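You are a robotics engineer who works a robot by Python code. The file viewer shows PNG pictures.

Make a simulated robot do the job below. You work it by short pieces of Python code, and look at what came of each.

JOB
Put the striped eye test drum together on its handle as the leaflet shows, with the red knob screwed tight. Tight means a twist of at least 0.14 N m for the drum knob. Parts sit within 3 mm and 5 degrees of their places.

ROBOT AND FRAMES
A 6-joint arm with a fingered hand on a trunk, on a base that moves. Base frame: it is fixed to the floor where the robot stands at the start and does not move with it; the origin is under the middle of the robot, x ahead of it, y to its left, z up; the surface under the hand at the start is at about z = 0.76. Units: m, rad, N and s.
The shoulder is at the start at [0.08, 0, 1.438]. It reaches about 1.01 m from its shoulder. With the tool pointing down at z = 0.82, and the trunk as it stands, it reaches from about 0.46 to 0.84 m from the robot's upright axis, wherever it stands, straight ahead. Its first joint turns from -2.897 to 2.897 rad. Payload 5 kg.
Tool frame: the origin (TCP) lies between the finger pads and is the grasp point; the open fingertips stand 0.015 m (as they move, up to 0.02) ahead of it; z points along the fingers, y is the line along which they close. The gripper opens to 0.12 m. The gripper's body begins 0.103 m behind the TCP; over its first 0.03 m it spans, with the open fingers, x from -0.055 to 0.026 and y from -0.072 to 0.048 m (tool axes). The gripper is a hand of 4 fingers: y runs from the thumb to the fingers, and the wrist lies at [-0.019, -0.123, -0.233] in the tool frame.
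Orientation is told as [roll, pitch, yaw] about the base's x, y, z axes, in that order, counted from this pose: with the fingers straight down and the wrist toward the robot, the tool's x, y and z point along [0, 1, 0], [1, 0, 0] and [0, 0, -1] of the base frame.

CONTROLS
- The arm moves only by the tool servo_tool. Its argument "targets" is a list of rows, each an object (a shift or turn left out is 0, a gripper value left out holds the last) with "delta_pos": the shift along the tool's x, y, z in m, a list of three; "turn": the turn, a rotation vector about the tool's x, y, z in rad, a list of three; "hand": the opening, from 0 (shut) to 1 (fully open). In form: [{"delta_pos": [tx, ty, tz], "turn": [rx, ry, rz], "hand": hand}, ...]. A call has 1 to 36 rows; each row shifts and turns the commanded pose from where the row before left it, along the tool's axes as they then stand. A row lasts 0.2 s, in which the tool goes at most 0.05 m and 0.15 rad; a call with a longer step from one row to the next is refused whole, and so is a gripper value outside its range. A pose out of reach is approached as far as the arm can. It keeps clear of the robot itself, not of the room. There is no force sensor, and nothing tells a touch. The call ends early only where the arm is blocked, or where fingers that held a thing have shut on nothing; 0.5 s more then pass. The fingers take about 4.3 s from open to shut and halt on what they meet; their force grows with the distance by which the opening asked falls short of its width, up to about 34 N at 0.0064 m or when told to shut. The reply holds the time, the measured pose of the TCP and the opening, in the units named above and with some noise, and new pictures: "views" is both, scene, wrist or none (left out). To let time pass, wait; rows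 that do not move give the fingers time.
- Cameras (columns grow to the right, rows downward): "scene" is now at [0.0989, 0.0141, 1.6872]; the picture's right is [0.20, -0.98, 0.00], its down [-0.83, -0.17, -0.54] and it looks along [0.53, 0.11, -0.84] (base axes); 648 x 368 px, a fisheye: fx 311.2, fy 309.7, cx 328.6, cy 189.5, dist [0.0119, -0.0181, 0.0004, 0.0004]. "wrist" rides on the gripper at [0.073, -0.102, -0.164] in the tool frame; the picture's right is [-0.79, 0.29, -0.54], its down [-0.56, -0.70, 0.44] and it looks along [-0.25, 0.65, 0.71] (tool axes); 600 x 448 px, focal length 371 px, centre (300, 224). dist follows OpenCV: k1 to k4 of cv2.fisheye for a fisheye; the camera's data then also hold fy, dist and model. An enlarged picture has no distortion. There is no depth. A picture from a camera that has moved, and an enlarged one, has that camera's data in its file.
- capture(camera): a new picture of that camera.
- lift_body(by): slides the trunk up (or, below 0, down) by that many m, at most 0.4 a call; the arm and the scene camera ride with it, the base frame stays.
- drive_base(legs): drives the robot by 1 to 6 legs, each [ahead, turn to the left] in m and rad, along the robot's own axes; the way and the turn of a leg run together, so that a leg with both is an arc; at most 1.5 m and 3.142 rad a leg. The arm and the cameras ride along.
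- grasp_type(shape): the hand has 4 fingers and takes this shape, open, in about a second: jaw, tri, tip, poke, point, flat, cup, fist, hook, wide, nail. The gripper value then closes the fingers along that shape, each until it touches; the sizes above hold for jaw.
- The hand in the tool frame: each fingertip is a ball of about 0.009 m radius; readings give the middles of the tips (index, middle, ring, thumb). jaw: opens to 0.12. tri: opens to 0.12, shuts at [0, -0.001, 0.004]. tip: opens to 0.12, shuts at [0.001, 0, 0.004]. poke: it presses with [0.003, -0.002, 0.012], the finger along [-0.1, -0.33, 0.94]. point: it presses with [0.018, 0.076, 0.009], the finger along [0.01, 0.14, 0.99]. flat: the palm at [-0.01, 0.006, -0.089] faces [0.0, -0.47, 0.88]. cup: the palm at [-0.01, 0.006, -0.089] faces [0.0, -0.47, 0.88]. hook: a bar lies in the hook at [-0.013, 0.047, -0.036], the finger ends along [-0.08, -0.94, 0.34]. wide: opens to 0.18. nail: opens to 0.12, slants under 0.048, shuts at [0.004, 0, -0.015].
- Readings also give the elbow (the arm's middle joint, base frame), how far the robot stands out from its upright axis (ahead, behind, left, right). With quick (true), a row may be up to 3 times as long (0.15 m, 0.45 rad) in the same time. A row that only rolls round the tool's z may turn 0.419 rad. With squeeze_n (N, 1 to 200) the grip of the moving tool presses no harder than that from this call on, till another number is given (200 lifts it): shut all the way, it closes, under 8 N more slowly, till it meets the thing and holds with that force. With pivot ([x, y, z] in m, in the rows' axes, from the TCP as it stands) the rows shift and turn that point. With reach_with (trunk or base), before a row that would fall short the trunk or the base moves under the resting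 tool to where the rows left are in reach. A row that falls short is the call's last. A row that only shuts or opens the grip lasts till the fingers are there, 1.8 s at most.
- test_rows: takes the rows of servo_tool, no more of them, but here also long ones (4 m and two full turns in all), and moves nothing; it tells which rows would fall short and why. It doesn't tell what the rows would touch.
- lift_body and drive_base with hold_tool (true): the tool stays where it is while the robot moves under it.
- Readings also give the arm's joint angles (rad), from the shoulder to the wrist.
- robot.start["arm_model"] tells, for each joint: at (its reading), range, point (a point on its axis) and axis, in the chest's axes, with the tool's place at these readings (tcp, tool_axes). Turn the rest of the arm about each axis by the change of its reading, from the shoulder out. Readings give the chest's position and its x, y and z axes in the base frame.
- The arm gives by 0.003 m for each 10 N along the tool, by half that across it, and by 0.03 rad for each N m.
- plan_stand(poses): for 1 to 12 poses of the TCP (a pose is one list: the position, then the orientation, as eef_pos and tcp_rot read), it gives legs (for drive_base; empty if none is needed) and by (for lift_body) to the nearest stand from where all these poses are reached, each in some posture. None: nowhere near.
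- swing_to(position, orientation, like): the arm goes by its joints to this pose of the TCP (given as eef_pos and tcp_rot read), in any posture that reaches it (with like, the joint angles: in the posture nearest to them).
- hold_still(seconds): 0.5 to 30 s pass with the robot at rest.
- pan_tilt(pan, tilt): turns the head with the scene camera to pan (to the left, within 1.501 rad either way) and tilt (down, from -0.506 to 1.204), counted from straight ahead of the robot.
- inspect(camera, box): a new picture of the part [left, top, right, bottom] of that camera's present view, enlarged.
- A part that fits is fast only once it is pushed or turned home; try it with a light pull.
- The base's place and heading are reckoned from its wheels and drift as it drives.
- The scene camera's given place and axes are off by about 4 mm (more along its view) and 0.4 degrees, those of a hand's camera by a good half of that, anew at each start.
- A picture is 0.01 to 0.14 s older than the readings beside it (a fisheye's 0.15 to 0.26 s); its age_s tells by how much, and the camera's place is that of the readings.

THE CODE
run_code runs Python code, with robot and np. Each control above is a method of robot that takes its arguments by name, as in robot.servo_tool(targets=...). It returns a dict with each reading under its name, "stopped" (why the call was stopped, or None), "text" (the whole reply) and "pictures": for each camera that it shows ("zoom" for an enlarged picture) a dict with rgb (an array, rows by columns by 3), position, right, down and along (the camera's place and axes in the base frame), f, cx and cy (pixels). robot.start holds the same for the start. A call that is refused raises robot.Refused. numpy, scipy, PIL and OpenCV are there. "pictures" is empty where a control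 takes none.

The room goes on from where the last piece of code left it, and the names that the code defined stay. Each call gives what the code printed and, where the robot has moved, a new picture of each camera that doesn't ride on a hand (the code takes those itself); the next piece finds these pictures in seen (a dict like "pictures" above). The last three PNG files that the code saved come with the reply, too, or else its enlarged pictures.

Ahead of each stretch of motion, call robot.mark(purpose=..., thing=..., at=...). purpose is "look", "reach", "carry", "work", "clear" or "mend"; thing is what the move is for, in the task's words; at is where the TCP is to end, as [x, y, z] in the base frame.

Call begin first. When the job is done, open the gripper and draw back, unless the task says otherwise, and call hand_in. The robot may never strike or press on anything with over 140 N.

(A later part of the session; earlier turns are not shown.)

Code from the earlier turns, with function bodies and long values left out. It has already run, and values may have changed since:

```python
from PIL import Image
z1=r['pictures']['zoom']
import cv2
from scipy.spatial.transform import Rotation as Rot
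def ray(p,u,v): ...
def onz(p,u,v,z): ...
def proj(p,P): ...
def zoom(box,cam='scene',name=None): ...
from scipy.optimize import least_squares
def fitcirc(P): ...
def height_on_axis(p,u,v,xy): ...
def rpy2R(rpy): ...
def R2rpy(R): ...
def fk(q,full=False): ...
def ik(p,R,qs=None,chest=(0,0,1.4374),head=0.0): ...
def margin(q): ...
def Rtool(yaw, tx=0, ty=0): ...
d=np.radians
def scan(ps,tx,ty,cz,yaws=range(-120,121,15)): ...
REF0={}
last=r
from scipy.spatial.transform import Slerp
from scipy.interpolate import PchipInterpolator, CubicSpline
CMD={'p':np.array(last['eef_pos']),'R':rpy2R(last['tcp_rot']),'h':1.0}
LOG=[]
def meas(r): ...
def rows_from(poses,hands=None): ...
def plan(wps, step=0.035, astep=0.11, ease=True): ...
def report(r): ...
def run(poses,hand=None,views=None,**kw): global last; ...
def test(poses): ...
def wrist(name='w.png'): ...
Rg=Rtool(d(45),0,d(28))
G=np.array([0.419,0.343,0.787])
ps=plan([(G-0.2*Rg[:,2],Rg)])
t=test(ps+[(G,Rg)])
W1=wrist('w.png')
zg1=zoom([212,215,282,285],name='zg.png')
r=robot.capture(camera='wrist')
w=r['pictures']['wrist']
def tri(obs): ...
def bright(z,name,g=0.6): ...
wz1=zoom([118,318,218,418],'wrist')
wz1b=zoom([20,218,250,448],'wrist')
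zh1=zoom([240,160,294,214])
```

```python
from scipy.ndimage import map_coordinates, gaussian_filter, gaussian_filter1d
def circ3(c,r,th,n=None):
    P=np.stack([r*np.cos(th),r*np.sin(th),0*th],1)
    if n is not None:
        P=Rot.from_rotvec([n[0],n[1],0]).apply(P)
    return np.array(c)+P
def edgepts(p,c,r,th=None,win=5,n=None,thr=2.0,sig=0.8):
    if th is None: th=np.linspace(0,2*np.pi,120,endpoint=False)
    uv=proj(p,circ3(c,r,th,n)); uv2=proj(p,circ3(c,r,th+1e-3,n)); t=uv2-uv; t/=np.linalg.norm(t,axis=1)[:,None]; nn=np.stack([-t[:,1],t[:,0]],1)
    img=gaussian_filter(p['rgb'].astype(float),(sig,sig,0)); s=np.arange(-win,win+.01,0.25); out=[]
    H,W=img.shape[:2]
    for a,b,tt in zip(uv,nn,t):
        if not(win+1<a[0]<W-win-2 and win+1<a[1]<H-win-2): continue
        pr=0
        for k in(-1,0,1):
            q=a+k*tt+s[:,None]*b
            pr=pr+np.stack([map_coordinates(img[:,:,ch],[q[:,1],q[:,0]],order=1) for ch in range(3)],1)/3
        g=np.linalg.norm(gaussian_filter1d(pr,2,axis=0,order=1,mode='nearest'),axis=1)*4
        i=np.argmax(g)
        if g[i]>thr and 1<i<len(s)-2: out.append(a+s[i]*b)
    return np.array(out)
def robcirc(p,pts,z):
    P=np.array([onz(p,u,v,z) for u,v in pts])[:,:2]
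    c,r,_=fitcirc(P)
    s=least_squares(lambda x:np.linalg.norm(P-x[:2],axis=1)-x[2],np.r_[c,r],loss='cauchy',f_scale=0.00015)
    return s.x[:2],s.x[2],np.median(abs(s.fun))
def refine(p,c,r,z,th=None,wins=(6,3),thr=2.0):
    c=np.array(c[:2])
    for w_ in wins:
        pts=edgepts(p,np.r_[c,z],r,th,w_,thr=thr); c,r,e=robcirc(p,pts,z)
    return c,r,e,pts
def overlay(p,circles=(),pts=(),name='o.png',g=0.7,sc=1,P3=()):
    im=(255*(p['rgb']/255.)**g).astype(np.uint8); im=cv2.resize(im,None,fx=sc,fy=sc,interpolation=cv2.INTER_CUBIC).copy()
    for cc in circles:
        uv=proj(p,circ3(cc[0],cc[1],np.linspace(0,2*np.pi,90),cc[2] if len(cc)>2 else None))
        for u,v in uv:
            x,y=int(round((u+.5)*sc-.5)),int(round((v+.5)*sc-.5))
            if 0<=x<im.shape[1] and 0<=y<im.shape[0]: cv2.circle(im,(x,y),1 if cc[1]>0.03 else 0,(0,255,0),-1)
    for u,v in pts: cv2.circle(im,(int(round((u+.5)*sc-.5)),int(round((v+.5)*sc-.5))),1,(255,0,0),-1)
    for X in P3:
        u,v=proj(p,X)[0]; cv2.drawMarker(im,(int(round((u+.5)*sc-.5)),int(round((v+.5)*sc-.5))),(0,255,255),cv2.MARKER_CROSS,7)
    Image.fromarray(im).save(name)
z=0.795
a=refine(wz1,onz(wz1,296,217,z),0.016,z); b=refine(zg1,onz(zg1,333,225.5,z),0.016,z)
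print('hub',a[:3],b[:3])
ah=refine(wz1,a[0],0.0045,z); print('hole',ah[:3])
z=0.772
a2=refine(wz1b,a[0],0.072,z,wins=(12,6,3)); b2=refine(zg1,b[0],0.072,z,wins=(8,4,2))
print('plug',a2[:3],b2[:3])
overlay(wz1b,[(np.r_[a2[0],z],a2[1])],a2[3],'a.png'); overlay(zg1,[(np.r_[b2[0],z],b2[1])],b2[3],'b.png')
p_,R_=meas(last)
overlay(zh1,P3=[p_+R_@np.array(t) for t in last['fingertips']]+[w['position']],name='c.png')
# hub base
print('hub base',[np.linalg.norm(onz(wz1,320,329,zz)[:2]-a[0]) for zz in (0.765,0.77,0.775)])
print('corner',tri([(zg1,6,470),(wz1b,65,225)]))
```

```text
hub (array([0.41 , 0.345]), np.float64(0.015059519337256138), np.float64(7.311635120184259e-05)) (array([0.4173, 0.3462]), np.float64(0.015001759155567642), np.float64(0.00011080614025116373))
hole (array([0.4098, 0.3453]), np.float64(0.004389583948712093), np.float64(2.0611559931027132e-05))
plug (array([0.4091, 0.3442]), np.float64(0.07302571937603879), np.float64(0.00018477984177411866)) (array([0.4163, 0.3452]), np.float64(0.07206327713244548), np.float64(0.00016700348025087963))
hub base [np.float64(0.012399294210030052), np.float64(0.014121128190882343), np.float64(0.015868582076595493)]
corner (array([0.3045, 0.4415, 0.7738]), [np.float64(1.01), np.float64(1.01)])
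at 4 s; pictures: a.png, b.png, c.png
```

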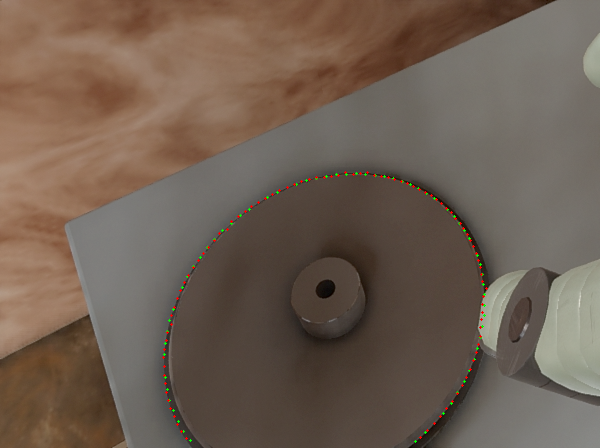

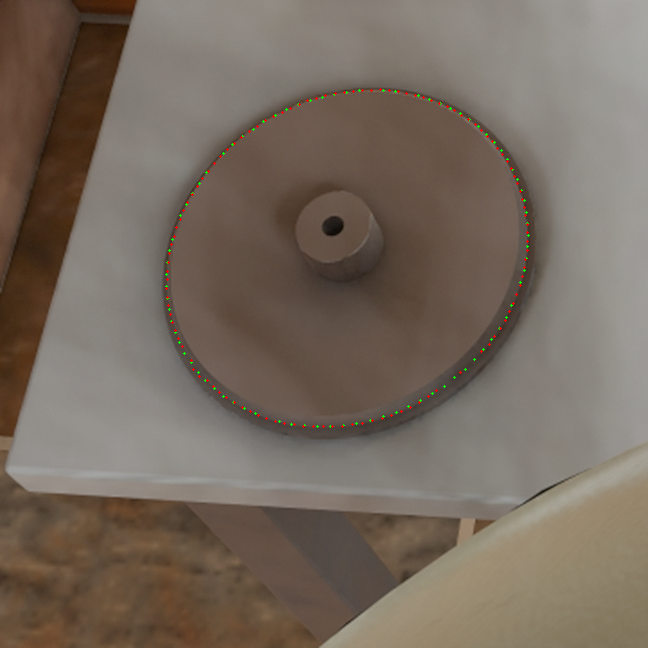

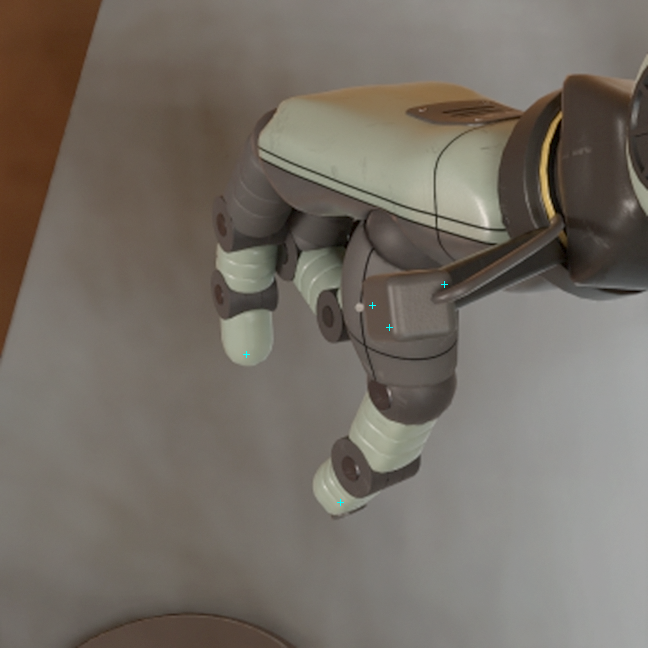

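```python
OBS={'g1':dict(p=wz1,tool=meas(last),c=np.r_[ah[0],0.795]),'hand1':dict(p=zh1,tool=meas(last),tips=last['fingertips']),'gs':dict(p=zg1,c=np.r_[b[0],0.795])}
G=np.array([0.410,0.345,0.787])-Rg@np.array([0,-0.002,0.0035])
r=run(plan([(G-0.07*Rg[:,2],Rg)]),hand=0.5)
w=wrist('w.png')
u,v=proj(w,[0.41,0.345,0.795])[0]; print(u,v)
wz2=zoom([u-60,v-60,u+60,v+60],'wrist')
a=refine(wz2,[0.41,0.345],0.015,0.795,wins=(25,10,4)); ah=refine(wz2,a[0],0.0044,0.795)
print(a[:3],ah[:3])
overlay(wz2,[(np.r_[a[0],0.795],a[1]),(np.r_[ah[0],0.795],ah[1])],name='a.png')
```

```text
t 5.4 stopped None pos [0.4352 0.325  0.8498] err mm [-0.6  3.  -2.1] rot err deg [ 0.13 -0.19  0.03] w 0.0604
  q [-0.391, 0.017, 0.0, 1.714, 0.651, -1.269, -0.276] chest [-0.0005, -0.0001, 1.4374] tips [[-0.0004, 0.039, 0.0049], [-0.0126, -0.004, -0.0545], [-0.0335, -0.0087, -0.0659], [0.0004, -0.0398, 0.0042]]
239.9754676208146 334.41213435450135
(array([0.41  , 0.3442]), np.float64(0.01522392892305631), np.float64(3.039197432357782e-05)) (array([0.4101, 0.3445]), np.float64(0.004402388130604772), np.float64(1.530170040749991e-05))
at 5 s; pictures: scene, w.png, a.png
```

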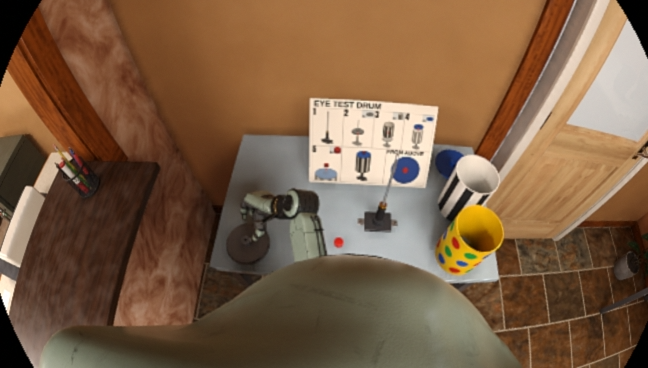

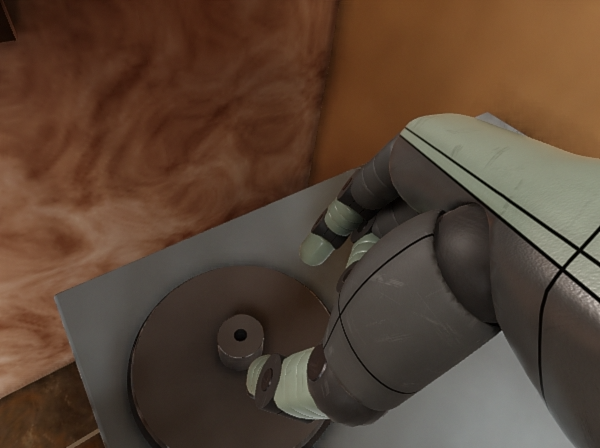

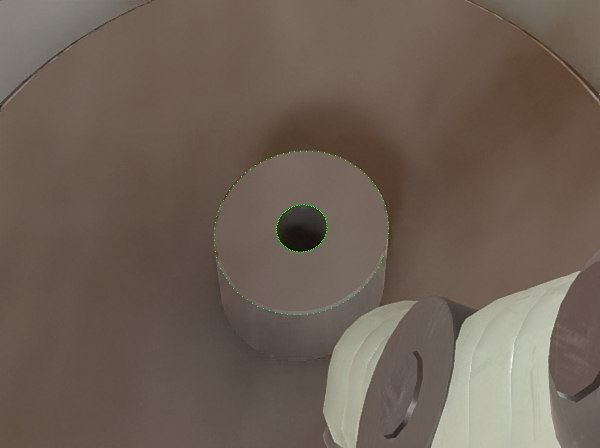

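```python
OBS['g2']=dict(p=wz2,tool=meas(last),c=np.r_[ah[0],0.795])
def rebase():
    CMD['p'],CMD['R']=meas(last)
rebase()
G=np.array([0.410,0.3443,0.7865])-Rg@np.array([0,-0.0005,0.0045])
r=run(plan([(G,Rg)],step=0.025))
w=wrist('w.png')
u,v=proj(w,[0.41,0.345,0.795])[0]; print(u,v)
wz3=zoom([u-80,v-70,u+70,v+80],'wrist')
p_,R_=meas(last)
overlay(wz3,[([0.410,0.3443,0.795],0.015),([0.410,0.3443,0.795],0.0044)],P3=[p_+R_@np.array(t) for t in last['fingertips']],name='a.png')
zg3=zoom([222,215,276,269]); overlay(zg3,P3=[p_+R_@np.array(t) for t in last['fingertips']],name='b.png')
```

```text
t 6.8 stopped None pos [0.4129 0.3406 0.7928] err mm [ 1.1 -2.6  2.3] rot err deg [-0.27 -0.11  0.03] w 0.0604
  q [-0.461, -0.01, 0.0, 1.578, 0.654, -1.103, -0.325] chest [-0.0005, -0.0002, 1.4374] tips [[-0.0004, 0.039, 0.0049], [-0.0126, -0.004, -0.0545], [-0.0335, -0.0087, -0.0659], [0.0004, -0.0398, 0.0042]]
290.81350824540954 297.2428256316521
at 7 s; pictures: scene, w.png, a.png, b.png
```

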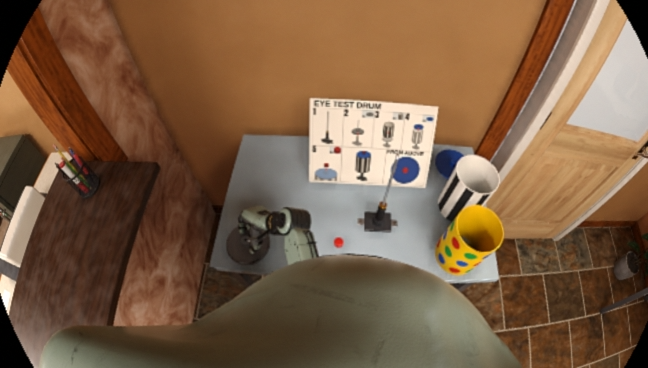

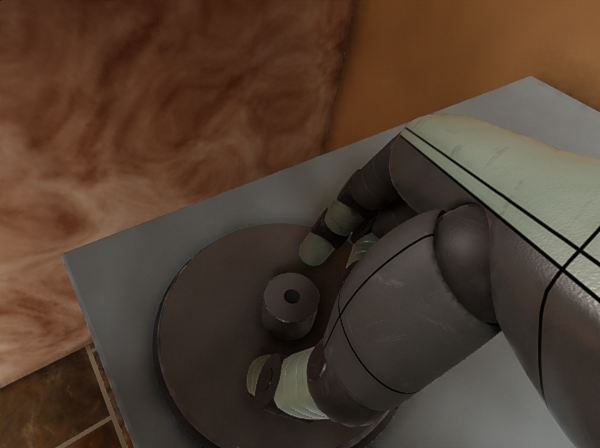

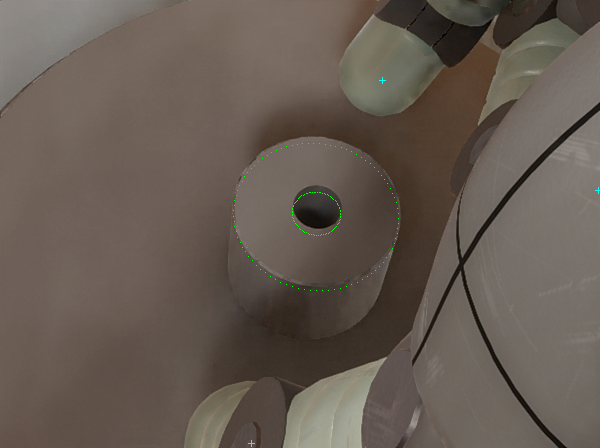

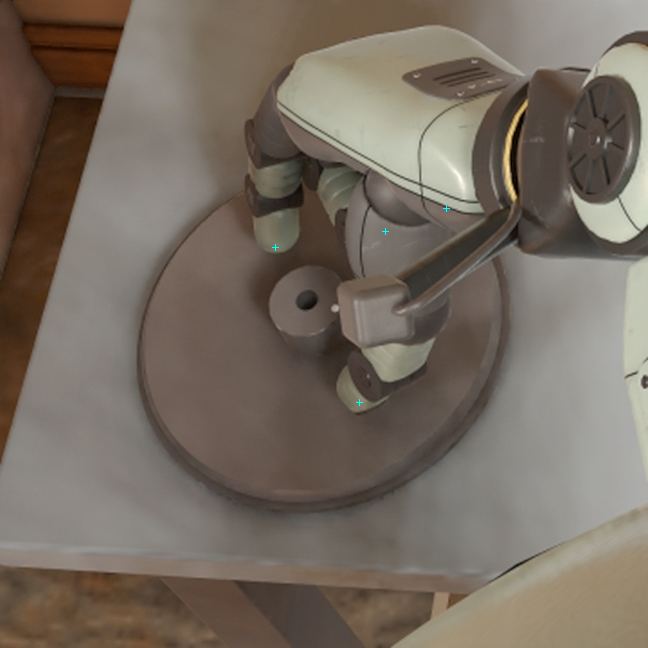

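```python
def camR(p): return np.stack([p['right'],p['down'],p['along']],1)
for p,(tp,tR) in ((wz1,OBS['g1']['tool']),(wz2,OBS['g2']['tool']),(wz3,meas(last))):
    print(tR.T@(p['position']-tp), Rot.from_matrix(tR.T@camR(p)).as_rotvec())
tp,tR=meas(robot.start); print(tR.T@(np.array([0.508,0.4465,1.3815])-tp))
for L in LOG:
    p,R=fk(np.array(L['joint angles'])); print('fk',p+L['chest position']-np.array(L['eef_pos']))
a=refine(wz3,[0.41,0.345],0.015,0.795,wins=(12,6,3)); ah=refine(wz3,a[0],0.0044,0.795); print(a[:3],ah[:3])
OBS['g3']=dict(p=wz3,tool=meas(last),c=np.r_[ah[0],0.795])
print(tri([(OBS[k]['p'],*proj(OBS[k]['p'],OBS[k]['c'])[0]) for k in('g1','g2','g3')]))
print(last['text'])
```

```text
[ 0.073  -0.1019 -0.1646] [-0.6066  0.8395  2.4536]
[ 0.0736 -0.1012 -0.1657] [-0.6068  0.8393  2.456 ]
[ 0.0751 -0.1007 -0.1638] [-0.61    0.8354  2.4541]
[ 0.0747 -0.1026 -0.1637]
fk [-0.0002 -0.0006  0.0004]
fk [ 0.0006 -0.0005  0.0015]
fk [-0.0004  0.0006 -0.0001]
(array([0.4106, 0.3452]), np.float64(0.015356858272396181), np.float64(5.286439701751057e-05)) (array([0.4108, 0.3454]), np.float64(0.004444432051606946), np.float64(6.6783031248637305e-06))
(array([0.4099, 0.344 , 0.7973]), [np.float64(0.24), np.float64(0.5), np.float64(0.26)])
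clock: 6.8
eef_pos: [0.4129, 0.3406, 0.7928]
tcp_rot: [0.484, 0.002, 0.786]
gripper_width: 0.0604
shape: tip
fingertips: [[-0.0004, 0.039, 0.0049], [-0.0126, -0.004, -0.0545], [-0.0335, -0.0087, -0.0659], [0.0004, -0.0398, 0.0042]]
joint angles: [-0.461, -0.01, 0.0, 1.578, 0.654, -1.103, -0.325]
elbow: [0.1121, 0.0137, 1.0299]
joints allow a turn about the tool's z of: [2.269, -1.745]
trunk travel left (down, up): [-0.717, 0.123]
robot x, y, heading: [-0.0012, -0.0006, 0.001]
stands out: [0.511, 0.296, 0.387, 0.338]
chest position: [-0.0005, -0.0002, 1.4374]
chest axes: [[1.0, 0.0, 0.0], [0.0, 1.0, 0.0], [0.0, 0.0, 1.0]]
head pan, tilt: [0.201, 1.004]
at 7 s; pictures: none, as the robot has not moved
```

```python
def fkm(L):
    p,R=fk(np.array(L['joint angles'])); C=np.array(L['chest axes']).T
    R=C@R; U,_,Vt=np.linalg.svd(R)
    return C@p+L['chest position'],U@Vt
for p,L in zip((wz1,wz2,wz3),LOG):
    tp,tR=fkm(L); print(tR.T@(p['position']-tp), Rot.from_matrix(tR.T@camR(p)).as_rotvec(), 'rot vs meas',Rot.from_matrix(tR@meas(L)[1].T).as_rotvec(), 'vs Rg',Rot.from_matrix(tR@Rg.T).as_rotvec())
tp,tR=fkm(robot.start); print(tR.T@(np.array([0.508,0.4465,1.3815])-tp), Rot.from_matrix(tR.T@np.array([[ 0.2872, -0.7891,  0.5429],[-0.7005, -0.5597, -0.4428],[ 0.6532, -0.2532, -0.7136]]).T).as_rotvec())
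for i in range(6):
    w=wrist(None); print(w['position'],w['along'],w['right'])
for i in range(3):
    s=robot.capture(camera='scene')['pictures']['scene']; print(s['position'],s['along'])
```

```text
[ 0.0732 -0.1015 -0.1639] [-0.6077  0.8402  2.4525] rot vs meas [ 0.      0.0013 -0.0001] vs Rg [ 0.0045 -0.0027 -0.0005]
[ 0.0737 -0.1012 -0.164 ] [-0.6073  0.8373  2.4538] rot vs meas [ 0.0013  0.0011 -0.0022] vs Rg [ 0.0037 -0.0022 -0.0016]
[ 0.0742 -0.101  -0.1643] [-0.6085  0.8383  2.4564] rot vs meas [-0.0023 -0.0013  0.0022] vs Rg [-0.007  -0.0032  0.0028]
[ 0.0734 -0.101  -0.1645] [-0.6111  0.8397  2.4553]
[0.3489 0.2627 0.9729] [ 0.3827  0.5359 -0.7526] [ 0.8768 -0.4675  0.1129]
[0.3489 0.2627 0.9729] [ 0.3827  0.5359 -0.7526] [ 0.8768 -0.4675  0.1129]
[0.3489 0.2627 0.9729] [ 0.3827  0.5359 -0.7526] [ 0.8768 -0.4675  0.1129]
[0.3489 0.2627 0.9729] [ 0.3827  0.5359 -0.7526] [ 0.8768 -0.4675  0.1129]
[0.3489 0.2627 0.9729] [ 0.3827  0.5359 -0.7526] [ 0.8768 -0.4675  0.1129]
[0.3489 0.2627 0.9729] [ 0.3827  0.5359 -0.7526] [ 0.8768 -0.4675  0.1129]
[0.0987 0.0139 1.6872] [ 0.5269  0.1067 -0.8432]
[0.0987 0.0139 1.6872] [ 0.5269  0.1067 -0.8432]
[0.0987 0.0139 1.6872] [ 0.5269  0.1067 -0.8432]
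at 7 s; pictures: none, as the robot has not moved
```

```python
MT=np.array([0.0734,-0.1016,-0.1642]); MR=Rot.from_rotvec([-0.6083,0.8386,2.4545]).as_matrix()
def toolof(p):
    U,_,Vt=np.linalg.svd(camR(p)); R=U@Vt@MR.T
    return p['position']-R@MT,R
W0=dict(position=np.array([0.508,0.4465,1.3815]),right=[0.2872,-0.7891,0.5429],down=[-0.7005,-0.5597,-0.4428],along=[0.6532,-0.2532,-0.7136])
tg=[np.array([0.6102,0.3719,1.2177]),np.array([0.419,0.343,0.787])-0.2*Rg[:,2], np.array([0.410,0.345,0.787])-Rg@np.array([0,-0.002,0.0035])-0.07*Rg[:,2],G]
for p,t,R in zip((W0,wz1,wz2,wz3),tg,(rpy2R([.001,.001,-.001]),Rg,Rg,Rg)):
    tp,tR=toolof(p); print(tp,(tp-t)*1000,np.degrees(Rot.from_matrix(tR@R.T).as_rotvec()))
t=robot.test_rows(targets=[{'delta_pos':[0,0,0]}]); print(t['text'])
tp,tR=toolof(wz3); print([tp+tR@np.array(x) for x in last['fingertips']]); print([G+Rg@np.array(x) for x in last['fingertips']])
```

```text
[0.6098 0.3729 1.2175] [-0.4199  1.0496 -0.2211] [-0.1176 -0.1146  0.0698]
[0.4873 0.278  0.9611] [ 1.9421  1.3823 -2.5073] [ 0.3276 -0.2328  0.0366]
[0.4356 0.325  0.8513] [-0.2014  2.9986 -0.6457] [ 0.1903 -0.1101 -0.006 ]
[0.4123 0.342  0.793 ] [ 0.4758 -1.1603  2.5355] [-0.4196 -0.1206  0.0821]
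every row is in reach
fingertips at the last pose, as now bent (base frame): [[0.438, 0.37, 0.788], [0.435, 0.312, 0.835], [0.449, 0.293, 0.834], [0.383, 0.314, 0.789]]
[array([0.4385, 0.371 , 0.7883]), array([0.4354, 0.3136, 0.8355]), array([0.4489, 0.2934, 0.8359]), array([0.3826, 0.3154, 0.7896])]
[array([0.438 , 0.3721, 0.786 ]), array([0.435 , 0.3144, 0.8327]), array([0.4485, 0.2942, 0.8329]), array([0.3821, 0.3167, 0.787 ])]
at 7 s; pictures: scene
```

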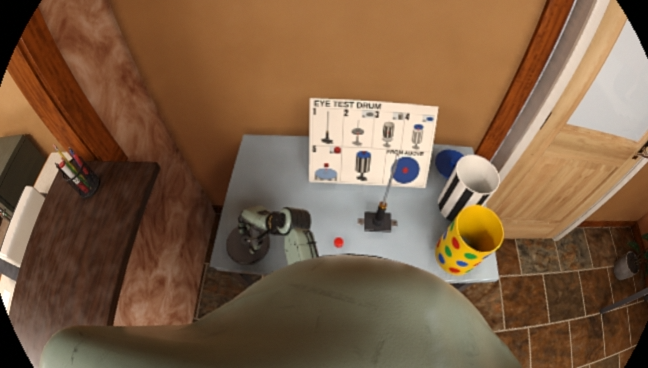

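```python
p2m,R2m=meas(LOG[1])
# true commanded pose: the last call's relative motion applied to the earlier commanded pose
CMD['p']=tg[2]+Rg@R2m.T@(G-p2m); CMD['R']=Rg@R2m.T@Rg
def actual():
    return toolof(wrist(None))
def report(r):
    p,R=actual()
    print('t',r['clock'],'stopped',r['stopped'],'pos',p,'err mm',np.round((p-CMD['p'])*1000,1),'rot err deg',np.round(np.degrees(Rot.from_matrix(R@CMD['R'].T).as_rotvec()),2),'w',r['gripper_width'])
    print('  q',r['joint angles'],'chest',r['chest position'],'tips',r['fingertips'])
tp,tR=actual()
G=np.array([0.4099,0.344,0.7872])-Rg@np.array([0,-0.0005,0.0045])
tgt=CMD['p']+(G-tp); print(CMD['p'],tgt)
rows=rows_from([(tgt,Rg),(tgt,Rg)],[0.42,0.0])
r=robot.servo_tool(targets=rows,squeeze_n=20); last=r; CMD.update(p=tgt,R=Rg,h=0.0); report(r)
w=wrist('w.png')
u,v=proj(w,[0.41,0.345,0.795])[0]
wz4=zoom([u-80,v-70,u+70,v+80],'wrist')
p_,R_=actual()
overlay(wz4,[([0.4099,0.344,0.7973],0.015),([0.4099,0.344,0.7973],0.0044)],P3=[p_+R_@np.array(t) for t in last['fingertips']],name='a.png')
zg3=zoom([222,215,276,269]); overlay(zg3,P3=[p_+R_@np.array(t) for t in last['fingertips']],name='b.png')
```

```text
[0.4123 0.34   0.7926] [0.4117 0.3409 0.7908]
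t 9.3 stopped None pos [0.4129 0.3429 0.7895] err mm [ 1.2  2.  -1.3] rot err deg [-0.38 -0.14  0.04] w 0.0246
  q [-0.461, -0.012, 0.0, 1.574, 0.656, -1.096, -0.326] chest [-0.0003, -0.0, 1.4374] tips [[0.0009, 0.022, 0.0047], [-0.011, -0.0039, -0.0635], [-0.0332, -0.0072, -0.0725], [-0.0005, -0.0207, 0.003]]
at 9 s; pictures: scene, w.png, a.png, b.png
```

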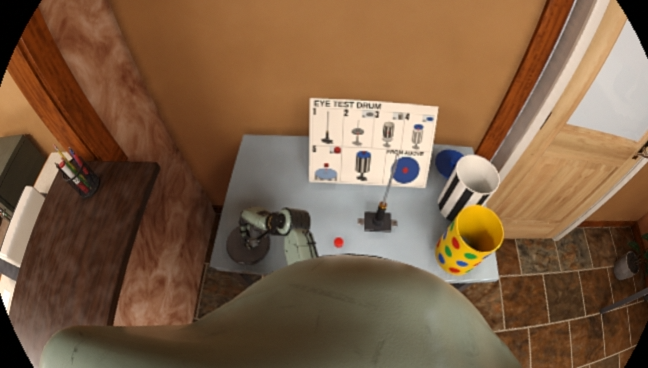

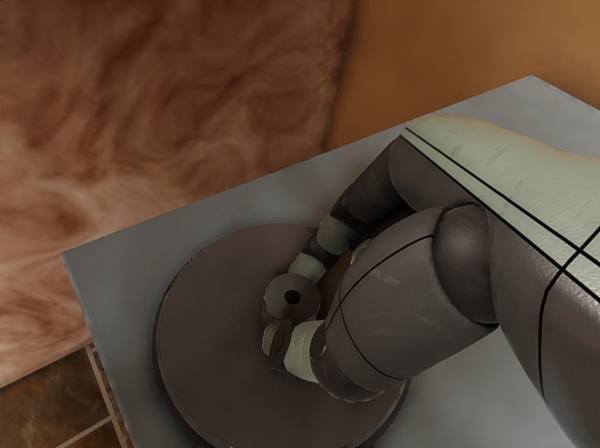

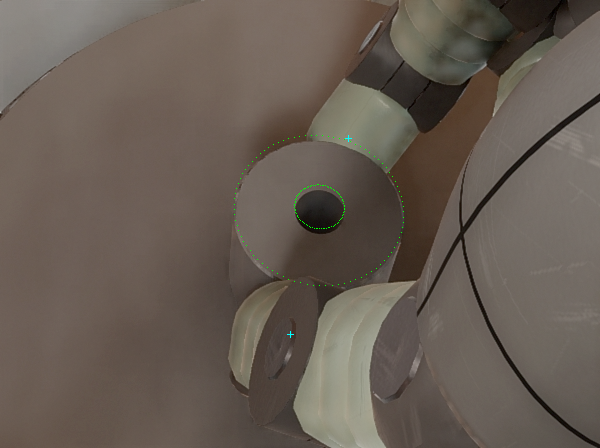

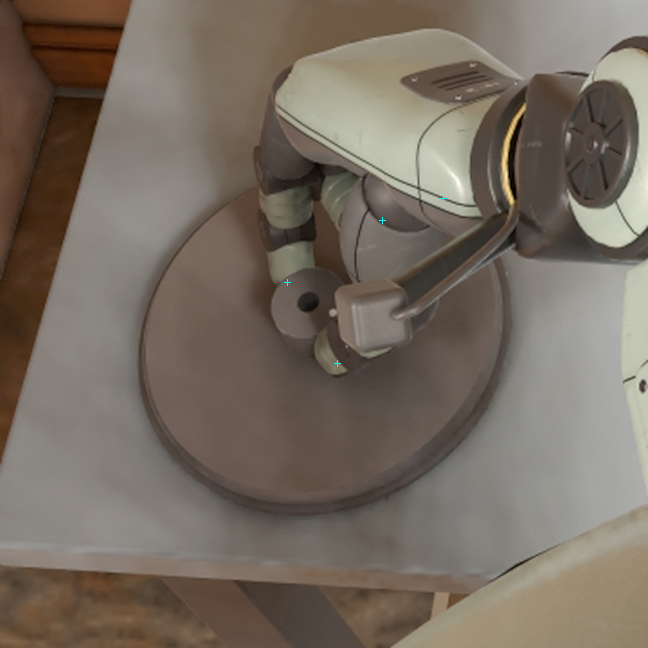

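```python
OBS['g4']=dict(p=wz4); OBS['g4full']=dict(p=zoom([150,200,420,448],'wrist'))
robot.mark(purpose='carry',thing='grey bottom disc',at=[0.576,-0.056,0.912])
def lift(by,**kw):
    global last
    z0=last['chest position'][2]
    r=robot.lift_body(by=by,**kw); last=r
    if not kw.get('hold_tool'): CMD['p']=CMD['p']+[0,0,r['chest position'][2]-z0]
    report(r); return r
r=lift(0.118)
def cmdcheck():
    t=robot.test_rows(targets=[{'delta_pos':[0,0,0]}]); T=np.array(t['fingertips at the last pose, as now bent (base frame)'])
    e=(T-(CMD['p']+np.array(last['fingertips'])@CMD['R'].T)).mean(0); print('cmd offset mm',np.round(e*1000,1)); return e
cmdcheck()
WA=wrist('w.png')
wA=zoom([150,200,420,448],'wrist'); bright(wA,'a.png')
sc=robot.capture(camera='scene')['pictures']['scene']
u,v=proj(sc,[0.5807,-0.0564,1.12])[0]
rt1=zoom([u-15,v-15,u+15,v+15]); 
uu,vv=proj(rt1,[0.5807,-0.0564,1.115])[0].astype(int)
Image.fromarray(rt1['rgb'][vv-50:vv+50,uu-50:uu+50]).resize((700,700),Image.BICUBIC).save('b.png')
```

```text
t 11.2 stopped None pos [0.4124 0.3424 0.909 ] err mm [0.7 1.5 0.6] rot err deg [ 0.21 -0.02  0.11] w 0.0245
  q [-0.459, -0.012, 0.0, 1.571, 0.667, -1.096, -0.332] chest [0.0014, 0.0002, 1.555] tips [[0.0009, 0.022, 0.0047], [-0.011, -0.002, -0.0689], [-0.0331, -0.0054, -0.0782], [-0.0012, -0.0209, 0.0023]]
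cmd offset mm [0.1 0.8 0.4]
at 11 s; pictures: scene, w.png, a.png, b.png
```

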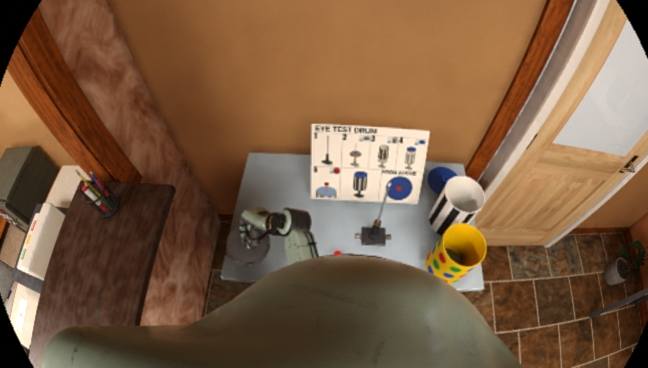

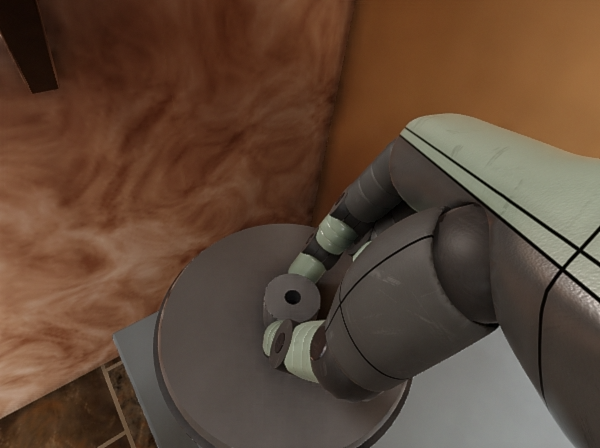

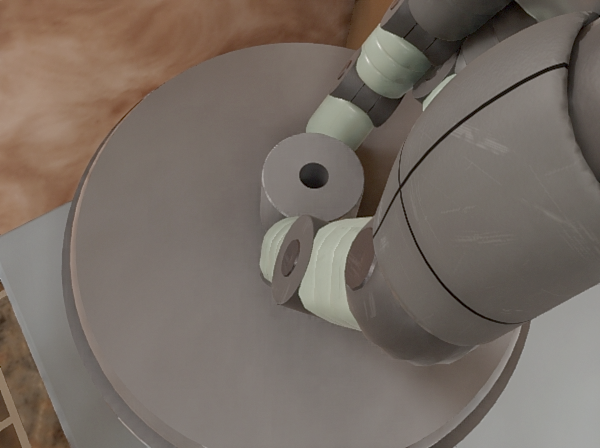

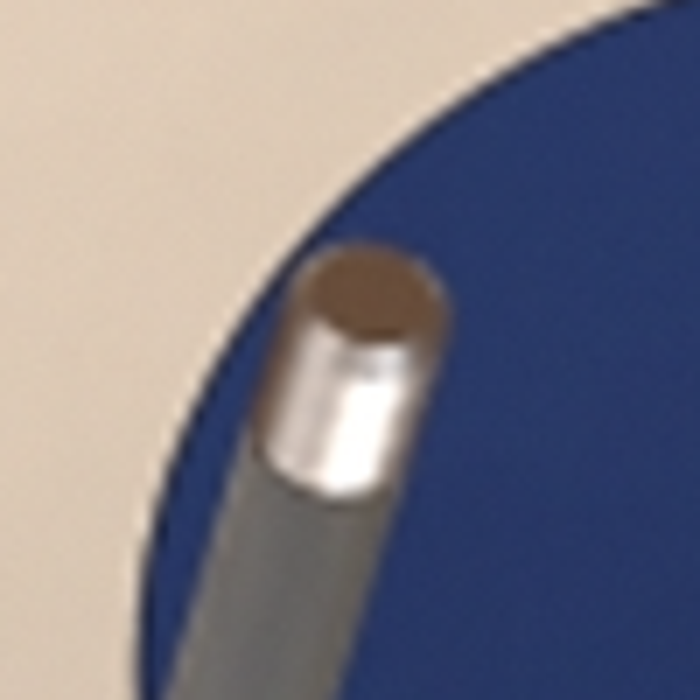

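```python
REF1={'rodtop':rt1}
REF1['stand']=zoom([347,208,401,262]); REF1['leaf']=zoom([305,115,437,210])
def camof(p,R):
    C=R@MR
    return dict(position=p+R@MT,right=C[:,0],down=C[:,1],along=C[:,2],f=370.9,cx=300.,cy=224.)
ROD=np.array([0.575,-0.057,1.12])
for yaw in (-50,-60,-70):
    R=Rtool(d(yaw),0,d(28))
    for p in ([0.46,0.17,1.10],[0.47,0.13,1.13],[0.50,0.06,1.16],[0.51,0.04,1.165],[0.575,-0.057,1.165]):
        q,e=ik(p,R,qs=[0,0.3,0,1.7,0,-1.5,1],chest=last['chest position'])
        print(yaw,p,proj(camof(np.array(p),R),[ROD,ROD-[0,0,0.1]]).round().tolist(),round(margin(q),2),q)
```

```text
-50 [0.46, 0.17, 1.1] [[437.0, 86.0], [403.0, 168.0]] 0.25 [-0.7337 -0.1807  0.      2.315  -0.6645 -1.649   1.5493]
-50 [0.47, 0.13, 1.13] [[403.0, 129.0], [375.0, 204.0]] 0.15 [-0.5911 -0.1816  0.      2.4158 -0.5952 -1.6609  1.3958]
-50 [0.5, 0.06, 1.16] [[358.0, 197.0], [337.0, 264.0]] 0.08 [-0.2913 -0.1355  0.      2.4807 -0.4176 -1.6477  1.1445]
-50 [0.51, 0.04, 1.165] [[346.0, 217.0], [327.0, 281.0]] 0.09 [-0.2059 -0.1136  0.      2.4784 -0.362  -1.6429  1.081 ]
-50 [0.575, -0.057, 1.165] [[290.0, 337.0], [279.0, 388.0]] 0.25 [ 0.1383  0.0334  0.      2.3191 -0.1254 -1.5724  0.8488]
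-60 [0.46, 0.17, 1.1] [[392.0, 71.0], [366.0, 155.0]] 0.22 [-0.7986 -0.1188  0.      2.2577 -0.7713 -1.7855  1.6999]
-60 [0.47, 0.13, 1.13] [[365.0, 117.0], [344.0, 193.0]] 0.2 [-0.6721 -0.1259  0.      2.3648 -0.7294 -1.7882  1.553 ]
-60 [0.5, 0.06, 1.16] [[332.0, 189.0], [316.0, 256.0]] 0.12 [-0.3947 -0.0986  0.      2.445  -0.5909 -1.7448  1.3187]
-60 [0.51, 0.04, 1.165] [[323.0, 210.0], [308.0, 275.0]] 0.12 [-0.3122 -0.0829  0.      2.4479 -0.5425 -1.7292  1.2587]
-60 [0.575, -0.057, 1.165] [[290.0, 337.0], [279.0, 388.0]] 0.25 [ 0.0429  0.0382  0.      2.3134 -0.312  -1.6131  1.0358]
-70 [0.46, 0.17, 1.1] [[346.0, 61.0], [329.0, 146.0]] 0.09 [-0.8386 -0.0504  0.      2.1883 -0.8509 -1.9161  1.8301]
-70 [0.47, 0.13, 1.13] [[326.0, 109.0], [312.0, 186.0]] 0.09 [-0.7261 -0.0613  0.      2.3001 -0.8346 -1.9146  1.6854]
-70 [0.5, 0.06, 1.16] [[304.0, 184.0], [294.0, 252.0]] 0.15 [-0.474  -0.0471  0.      2.3918 -0.7353 -1.8551  1.4663]
-70 [0.51, 0.04, 1.165] [[299.0, 206.0], [289.0, 272.0]] 0.17 [-0.3969 -0.0363  0.      2.3988 -0.6957 -1.8327  1.4114]
-70 [0.575, -0.057, 1.165] [[290.0, 337.0], [279.0, 388.0]] 0.28 [-0.0456  0.0607  0.      2.286  -0.4839 -1.6812  1.2106]
at 11 s; pictures: 069_zoom.png, 070_zoom.png
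```

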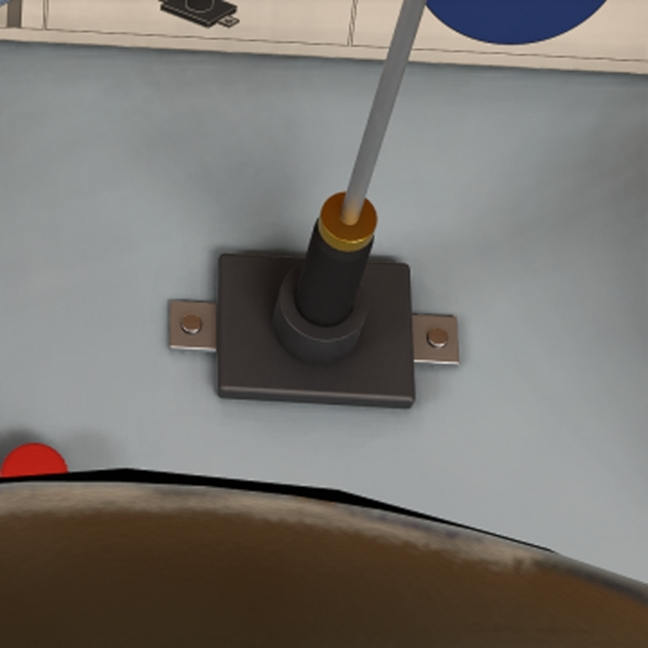

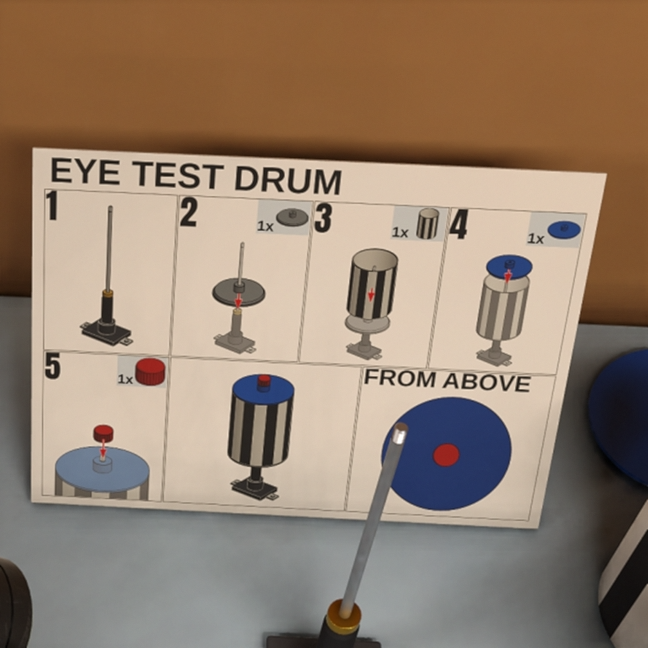

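```python
RB=Rtool(d(-52),0,d(28))
ps=plan([([0.46,0.17,1.10],RB)],astep=0.125); print(len(ps))
t=test(ps)
if 'every row is in reach' in t['text']:
    r=run(ps)
    WB=wrist('w.png')
    u,v=proj(WB,ROD)[0]
    wB=zoom([u-50,v-37,u+50,v+37],'wrist'); overlay(wB,P3=[ROD],name='a.png')
```

```text
16
every row is in reach
fingertips at the last pose, as now bent (base frame): [[0.476, 0.156, 1.097], [0.426, 0.147, 1.157], [0.405, 0.134, 1.154], [0.448, 0.188, 1.098]]
t 14.9 stopped None pos [0.459  0.1731 1.1002] err mm [-1.   3.1  0.2] rot err deg [-0.01 -0.08 -0.18] w 0.0245
  q [-0.754, -0.162, 0.0, 2.302, -0.693, -1.684, 1.587] chest [0.0013, 0.0, 1.555] tips [[0.0009, 0.022, 0.0047], [-0.011, -0.002, -0.0689], [-0.0331, -0.0054, -0.0782], [0.0004, -0.0206, 0.0028]]
at 15 s; pictures: scene, w.png, a.png
```

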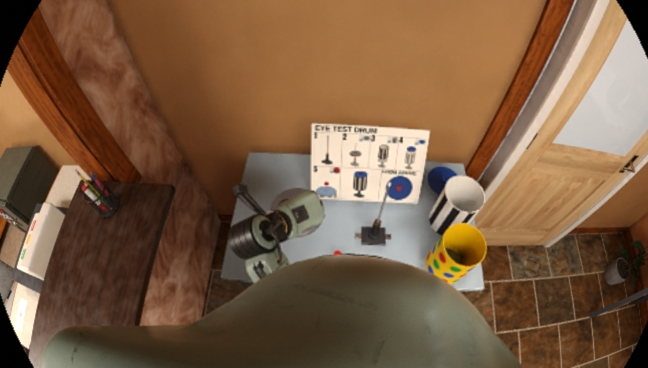

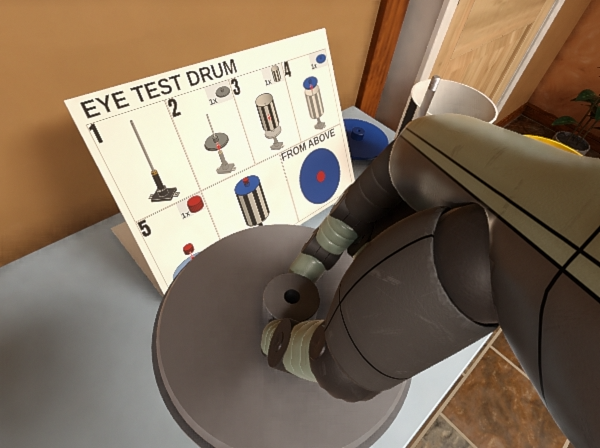

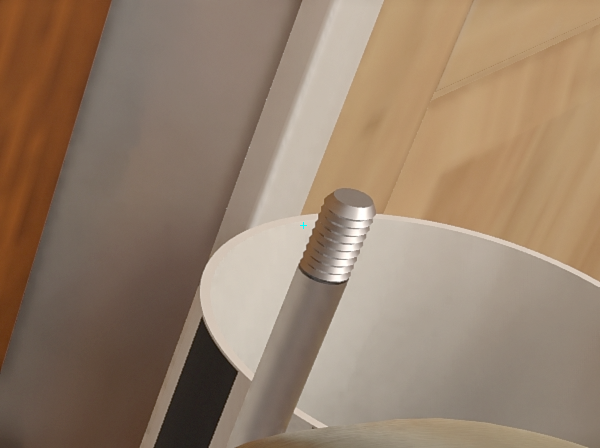

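```python
VB=dict(rod=wB,leaf=zoom([60,20,380,260],'wrist'),blue=zoom([330,100,420,170],'wrist'),sleeve=zoom([400,65,510,145],'wrist'),disc=zoom([150,200,420,448],'wrist'),hub=zoom([242,260,342,335],'wrist'),full=WB)
def crop(p,u,v,h=40,sc=8,name='c.png',g=1):
    u,v=int(u),int(v)
    im=(255*(p['rgb'][v-h:v+h,u-h:u+h]/255.)**g).astype(np.uint8)
    Image.fromarray(im).resize((2*h*sc,2*h*sc),Image.BICUBIC).save(name); return u-h,v-h,sc
print(uu-50+(372+.5)/7-.5,vv-50+(293+.5)/7-.5)
rt1uv=(uu-50+(372+.5)/7-.5,vv-50+(293+.5)/7-.5)
X,e=tri([(wB,351,198),(rt1,*rt1uv),(z1,367,76)]); print(X,e)
print(refine(wB,onz(wB,351,198,X[2]),0.0028,X[2],wins=(3,2))[:3])
print(crop(wB,345,230,60,5,'a.png'))
Image.fromarray(VB['blue']['rgb']).save('b.png'); bright(VB['hub'],'c.png')
```

```text
322.7142857142857 321.42857142857144
[ 0.571  -0.0553  1.13  ] [np.float64(3.5), np.float64(2.4), np.float64(1.11)]
(array([ 0.5658, -0.0525]), np.float64(0.0029404586982583634), np.float64(1.2358050187602845e-05))
(285, 170, 5)
at 15 s; pictures: a.png, b.png, c.png
```

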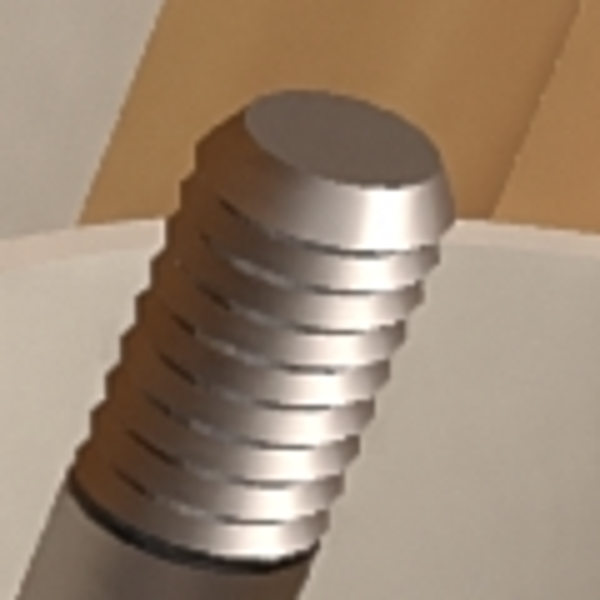

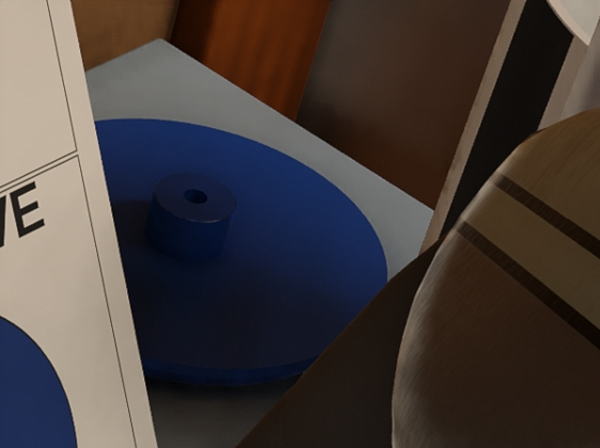

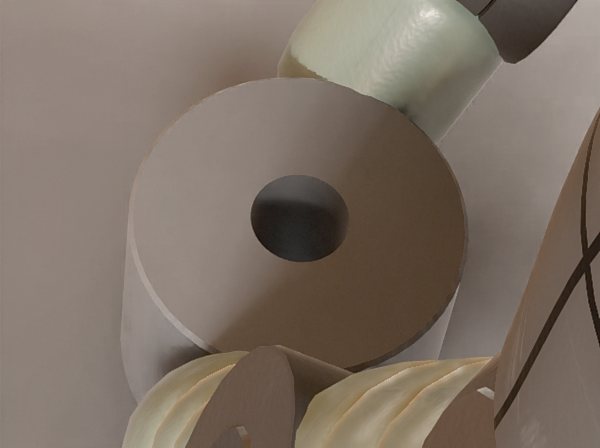

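```python
ROD=np.array([0.569,-0.056,1.126])
RC=Rtool(d(-70),0,d(28))
r=run(plan([([0.502,0.045,1.17],RC)]))
WC=wrist('w.png')
u,v=proj(WC,ROD)[0]
wC=zoom([u-50,v-37,u+50,v+37],'wrist'); overlay(wC,P3=[ROD],name='a.png')
VC=dict(rod=wC,disc=zoom([150,200,420,448],'wrist'),hub=zoom([242,260,342,335],'wrist'),full=WC)
sc=robot.capture(camera='scene')['pictures']['scene']; u,v=proj(sc,CMD['p'])[0]
VC['scene']=zoom([u-45,v-45,u+45,v+45],name='b.png')
```

```text
t 16.8 stopped None pos [0.5017 0.0468 1.1712] err mm [-0.3  1.8  1.2] rot err deg [ 0.   -0.09  0.16] w 0.0247
  q [-0.424, -0.033, 0.0, 2.421, -0.714, -1.862, 1.412] chest [0.0014, 0.0, 1.555] tips [[0.0009, 0.022, 0.0047], [-0.011, -0.002, -0.0689], [-0.0331, -0.0054, -0.0782], [-0.0001, -0.0214, 0.0028]]
at 17 s; pictures: scene, w.png, a.png, b.png
```

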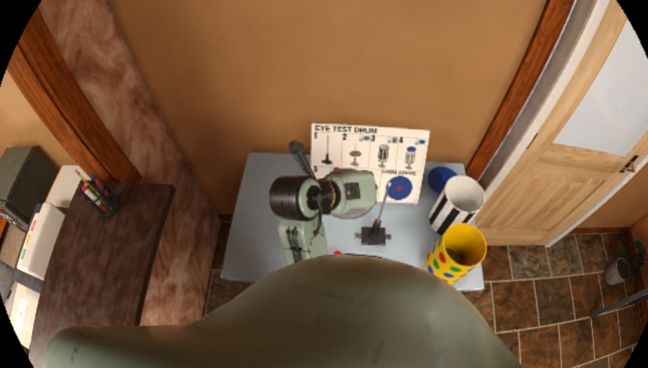

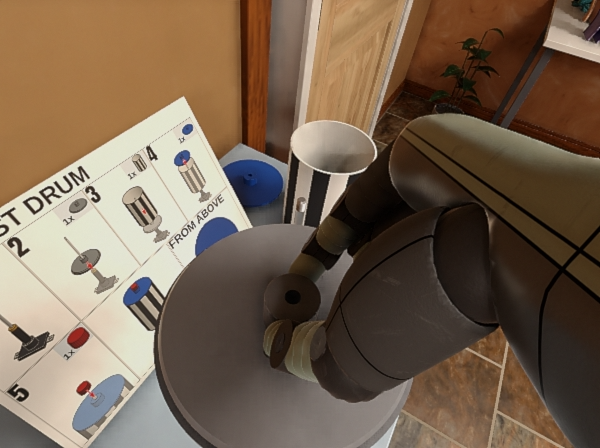

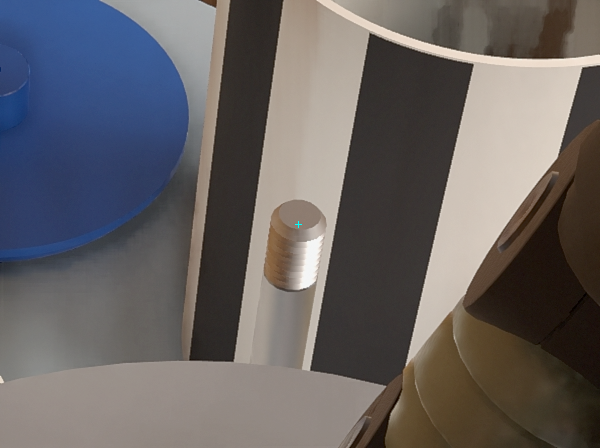

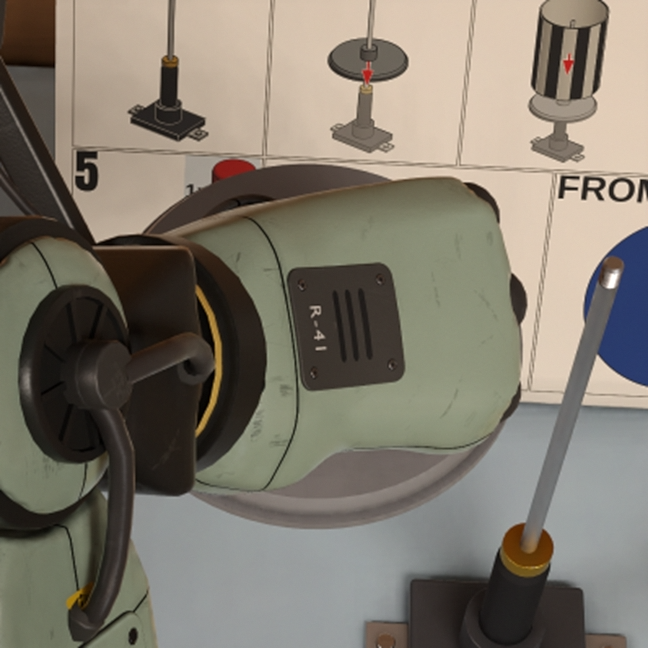

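```python
VC['leaf1']=zoom([0,90,260,285],'wrist'); VC['leaf2']=zoom([0,253,260,448],'wrist'); VC['blue']=zoom([205,140,305,215],'wrist'); VC['sleeve']=zoom([270,110,390,200],'wrist')
REF1['blue']=zoom([420,152,480,212]); REF1['sleeve']=zoom([418,168,498,248])
# leaflet plane from corners
L0,L1=REF0['leaf'],REF1['leaf']
TL,_=tri([(L0,45,147),(L1,33,148),(WB,64,100)]); TR,_=tri([(L0,610,170),(L1,607,173),(WB,324,28),(WC,184,96)])
BL=onz(L1,31,502,0.762); print(TL,TR,BL)
ex=(TR-TL)/np.linalg.norm(TR-TL); ey=BL-TL; ey-=ex*(ey@ex); ey/=np.linalg.norm(ey)
res=0.0005; gx,gy=np.meshgrid(np.arange(-20,860),np.arange(-20,620))
PW=TL+gx.reshape(-1,1)*res*ex+gy.reshape(-1,1)*res*ey
def rect(p):
    uv=proj(p,PW).astype(np.float32)
    g=cv2.cvtColor(p['rgb'],cv2.COLOR_RGB2GRAY).astype(np.float32)
    return cv2.remap(g,uv[:,0].reshape(gx.shape),uv[:,1].reshape(gx.shape),cv2.INTER_CUBIC,borderValue=0)
views=[('s',L0),('s',L1),('w',VB['leaf']),('w',VC['leaf1']),('w',VC['leaf2'])]
RI=[cv2.GaussianBlur(rect(p),(0,0),1.3) for _,p in views]
ft=cv2.goodFeaturesToTrack(RI[0],150,0.03,22,blockSize=15)[:,0].astype(int)
TRK=[]
h=16; sr=26
for x,y in ft:
    if not(h+sr<=x<880-h-sr and h+sr<=y<640-h-sr): continue
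    T=RI[0][y-h:y+h+1,x-h:x+h+1]; ob=[]
    for (k,p),I in zip(views,RI):
        m=cv2.matchTemplate(I[y-h-sr:y+h+sr+1,x-h-sr:x+h+sr+1],T,cv2.TM_CCOEFF_NORMED)
        j,i=np.unravel_index(np.argmax(m),m.shape)
        if m[j,i]>0.965 and 0<i<2*sr and 0<j<2*sr:
            dx=0.5*(m[j,i-1]-m[j,i+1])/(m[j,i-1]-2*m[j,i]+m[j,i+1]); dy=0.5*(m[j-1,i]-m[j+1,i])/(m[j-1,i]-2*m[j,i]+m[j+1,i])
            X=TL+(x+i-sr+dx-20)*res*ex+(y+j-sr+dy-20)*res*ey
            ob.append((k,p,*proj(p,X)[0]))
    if sum(o[0]=='w' for o in ob)>=1 and len(ob)>=3: TRK.append(ob)
print(len(TRK),[len(t) for t in TRK])
Image.fromarray(np.clip(np.vstack([np.hstack(RI[:2]),np.hstack(RI[2:4])]),0,255).astype(np.uint8)).resize((880,640)).save('a.png')
Image.fromarray(VC['blue']['rgb']).save('b.png'); bright(REF1['blue'],'c.png')
```

```text
[0.8367 0.2225 1.0298] [ 0.8868 -0.1902  1.0347] [0.6951 0.2039 0.762 ]
99 [5, 4, 5, 4, 4, 3, 4, 4, 4, 3, 3, 4, 4, 4, 4, 4, 4, 5, 5, 3, 3, 4, 4, 3, 4, 4, 4, 4, 3, 4, 4, 4, 4, 4, 3, 3, 4, 4, 5, 4, 4, 4, 4, 4, 5, 4, 4, 4, 4, 4, 4, 4, 4, 4, 5, 4, 4, 4, 4, 4, 4, 4, 4, 4, 4, 4, 4, 4, 3, 4, 3, 4, 4, 4, 5, 4, 4, 4, 4, 4, 4, 4, 3, 4, 5, 3, 4, 4, 4, 5, 4, 4, 4, 3, 5, 4, 3, 4, 5]
at 17 s; pictures: a.png, b.png, c.png
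```

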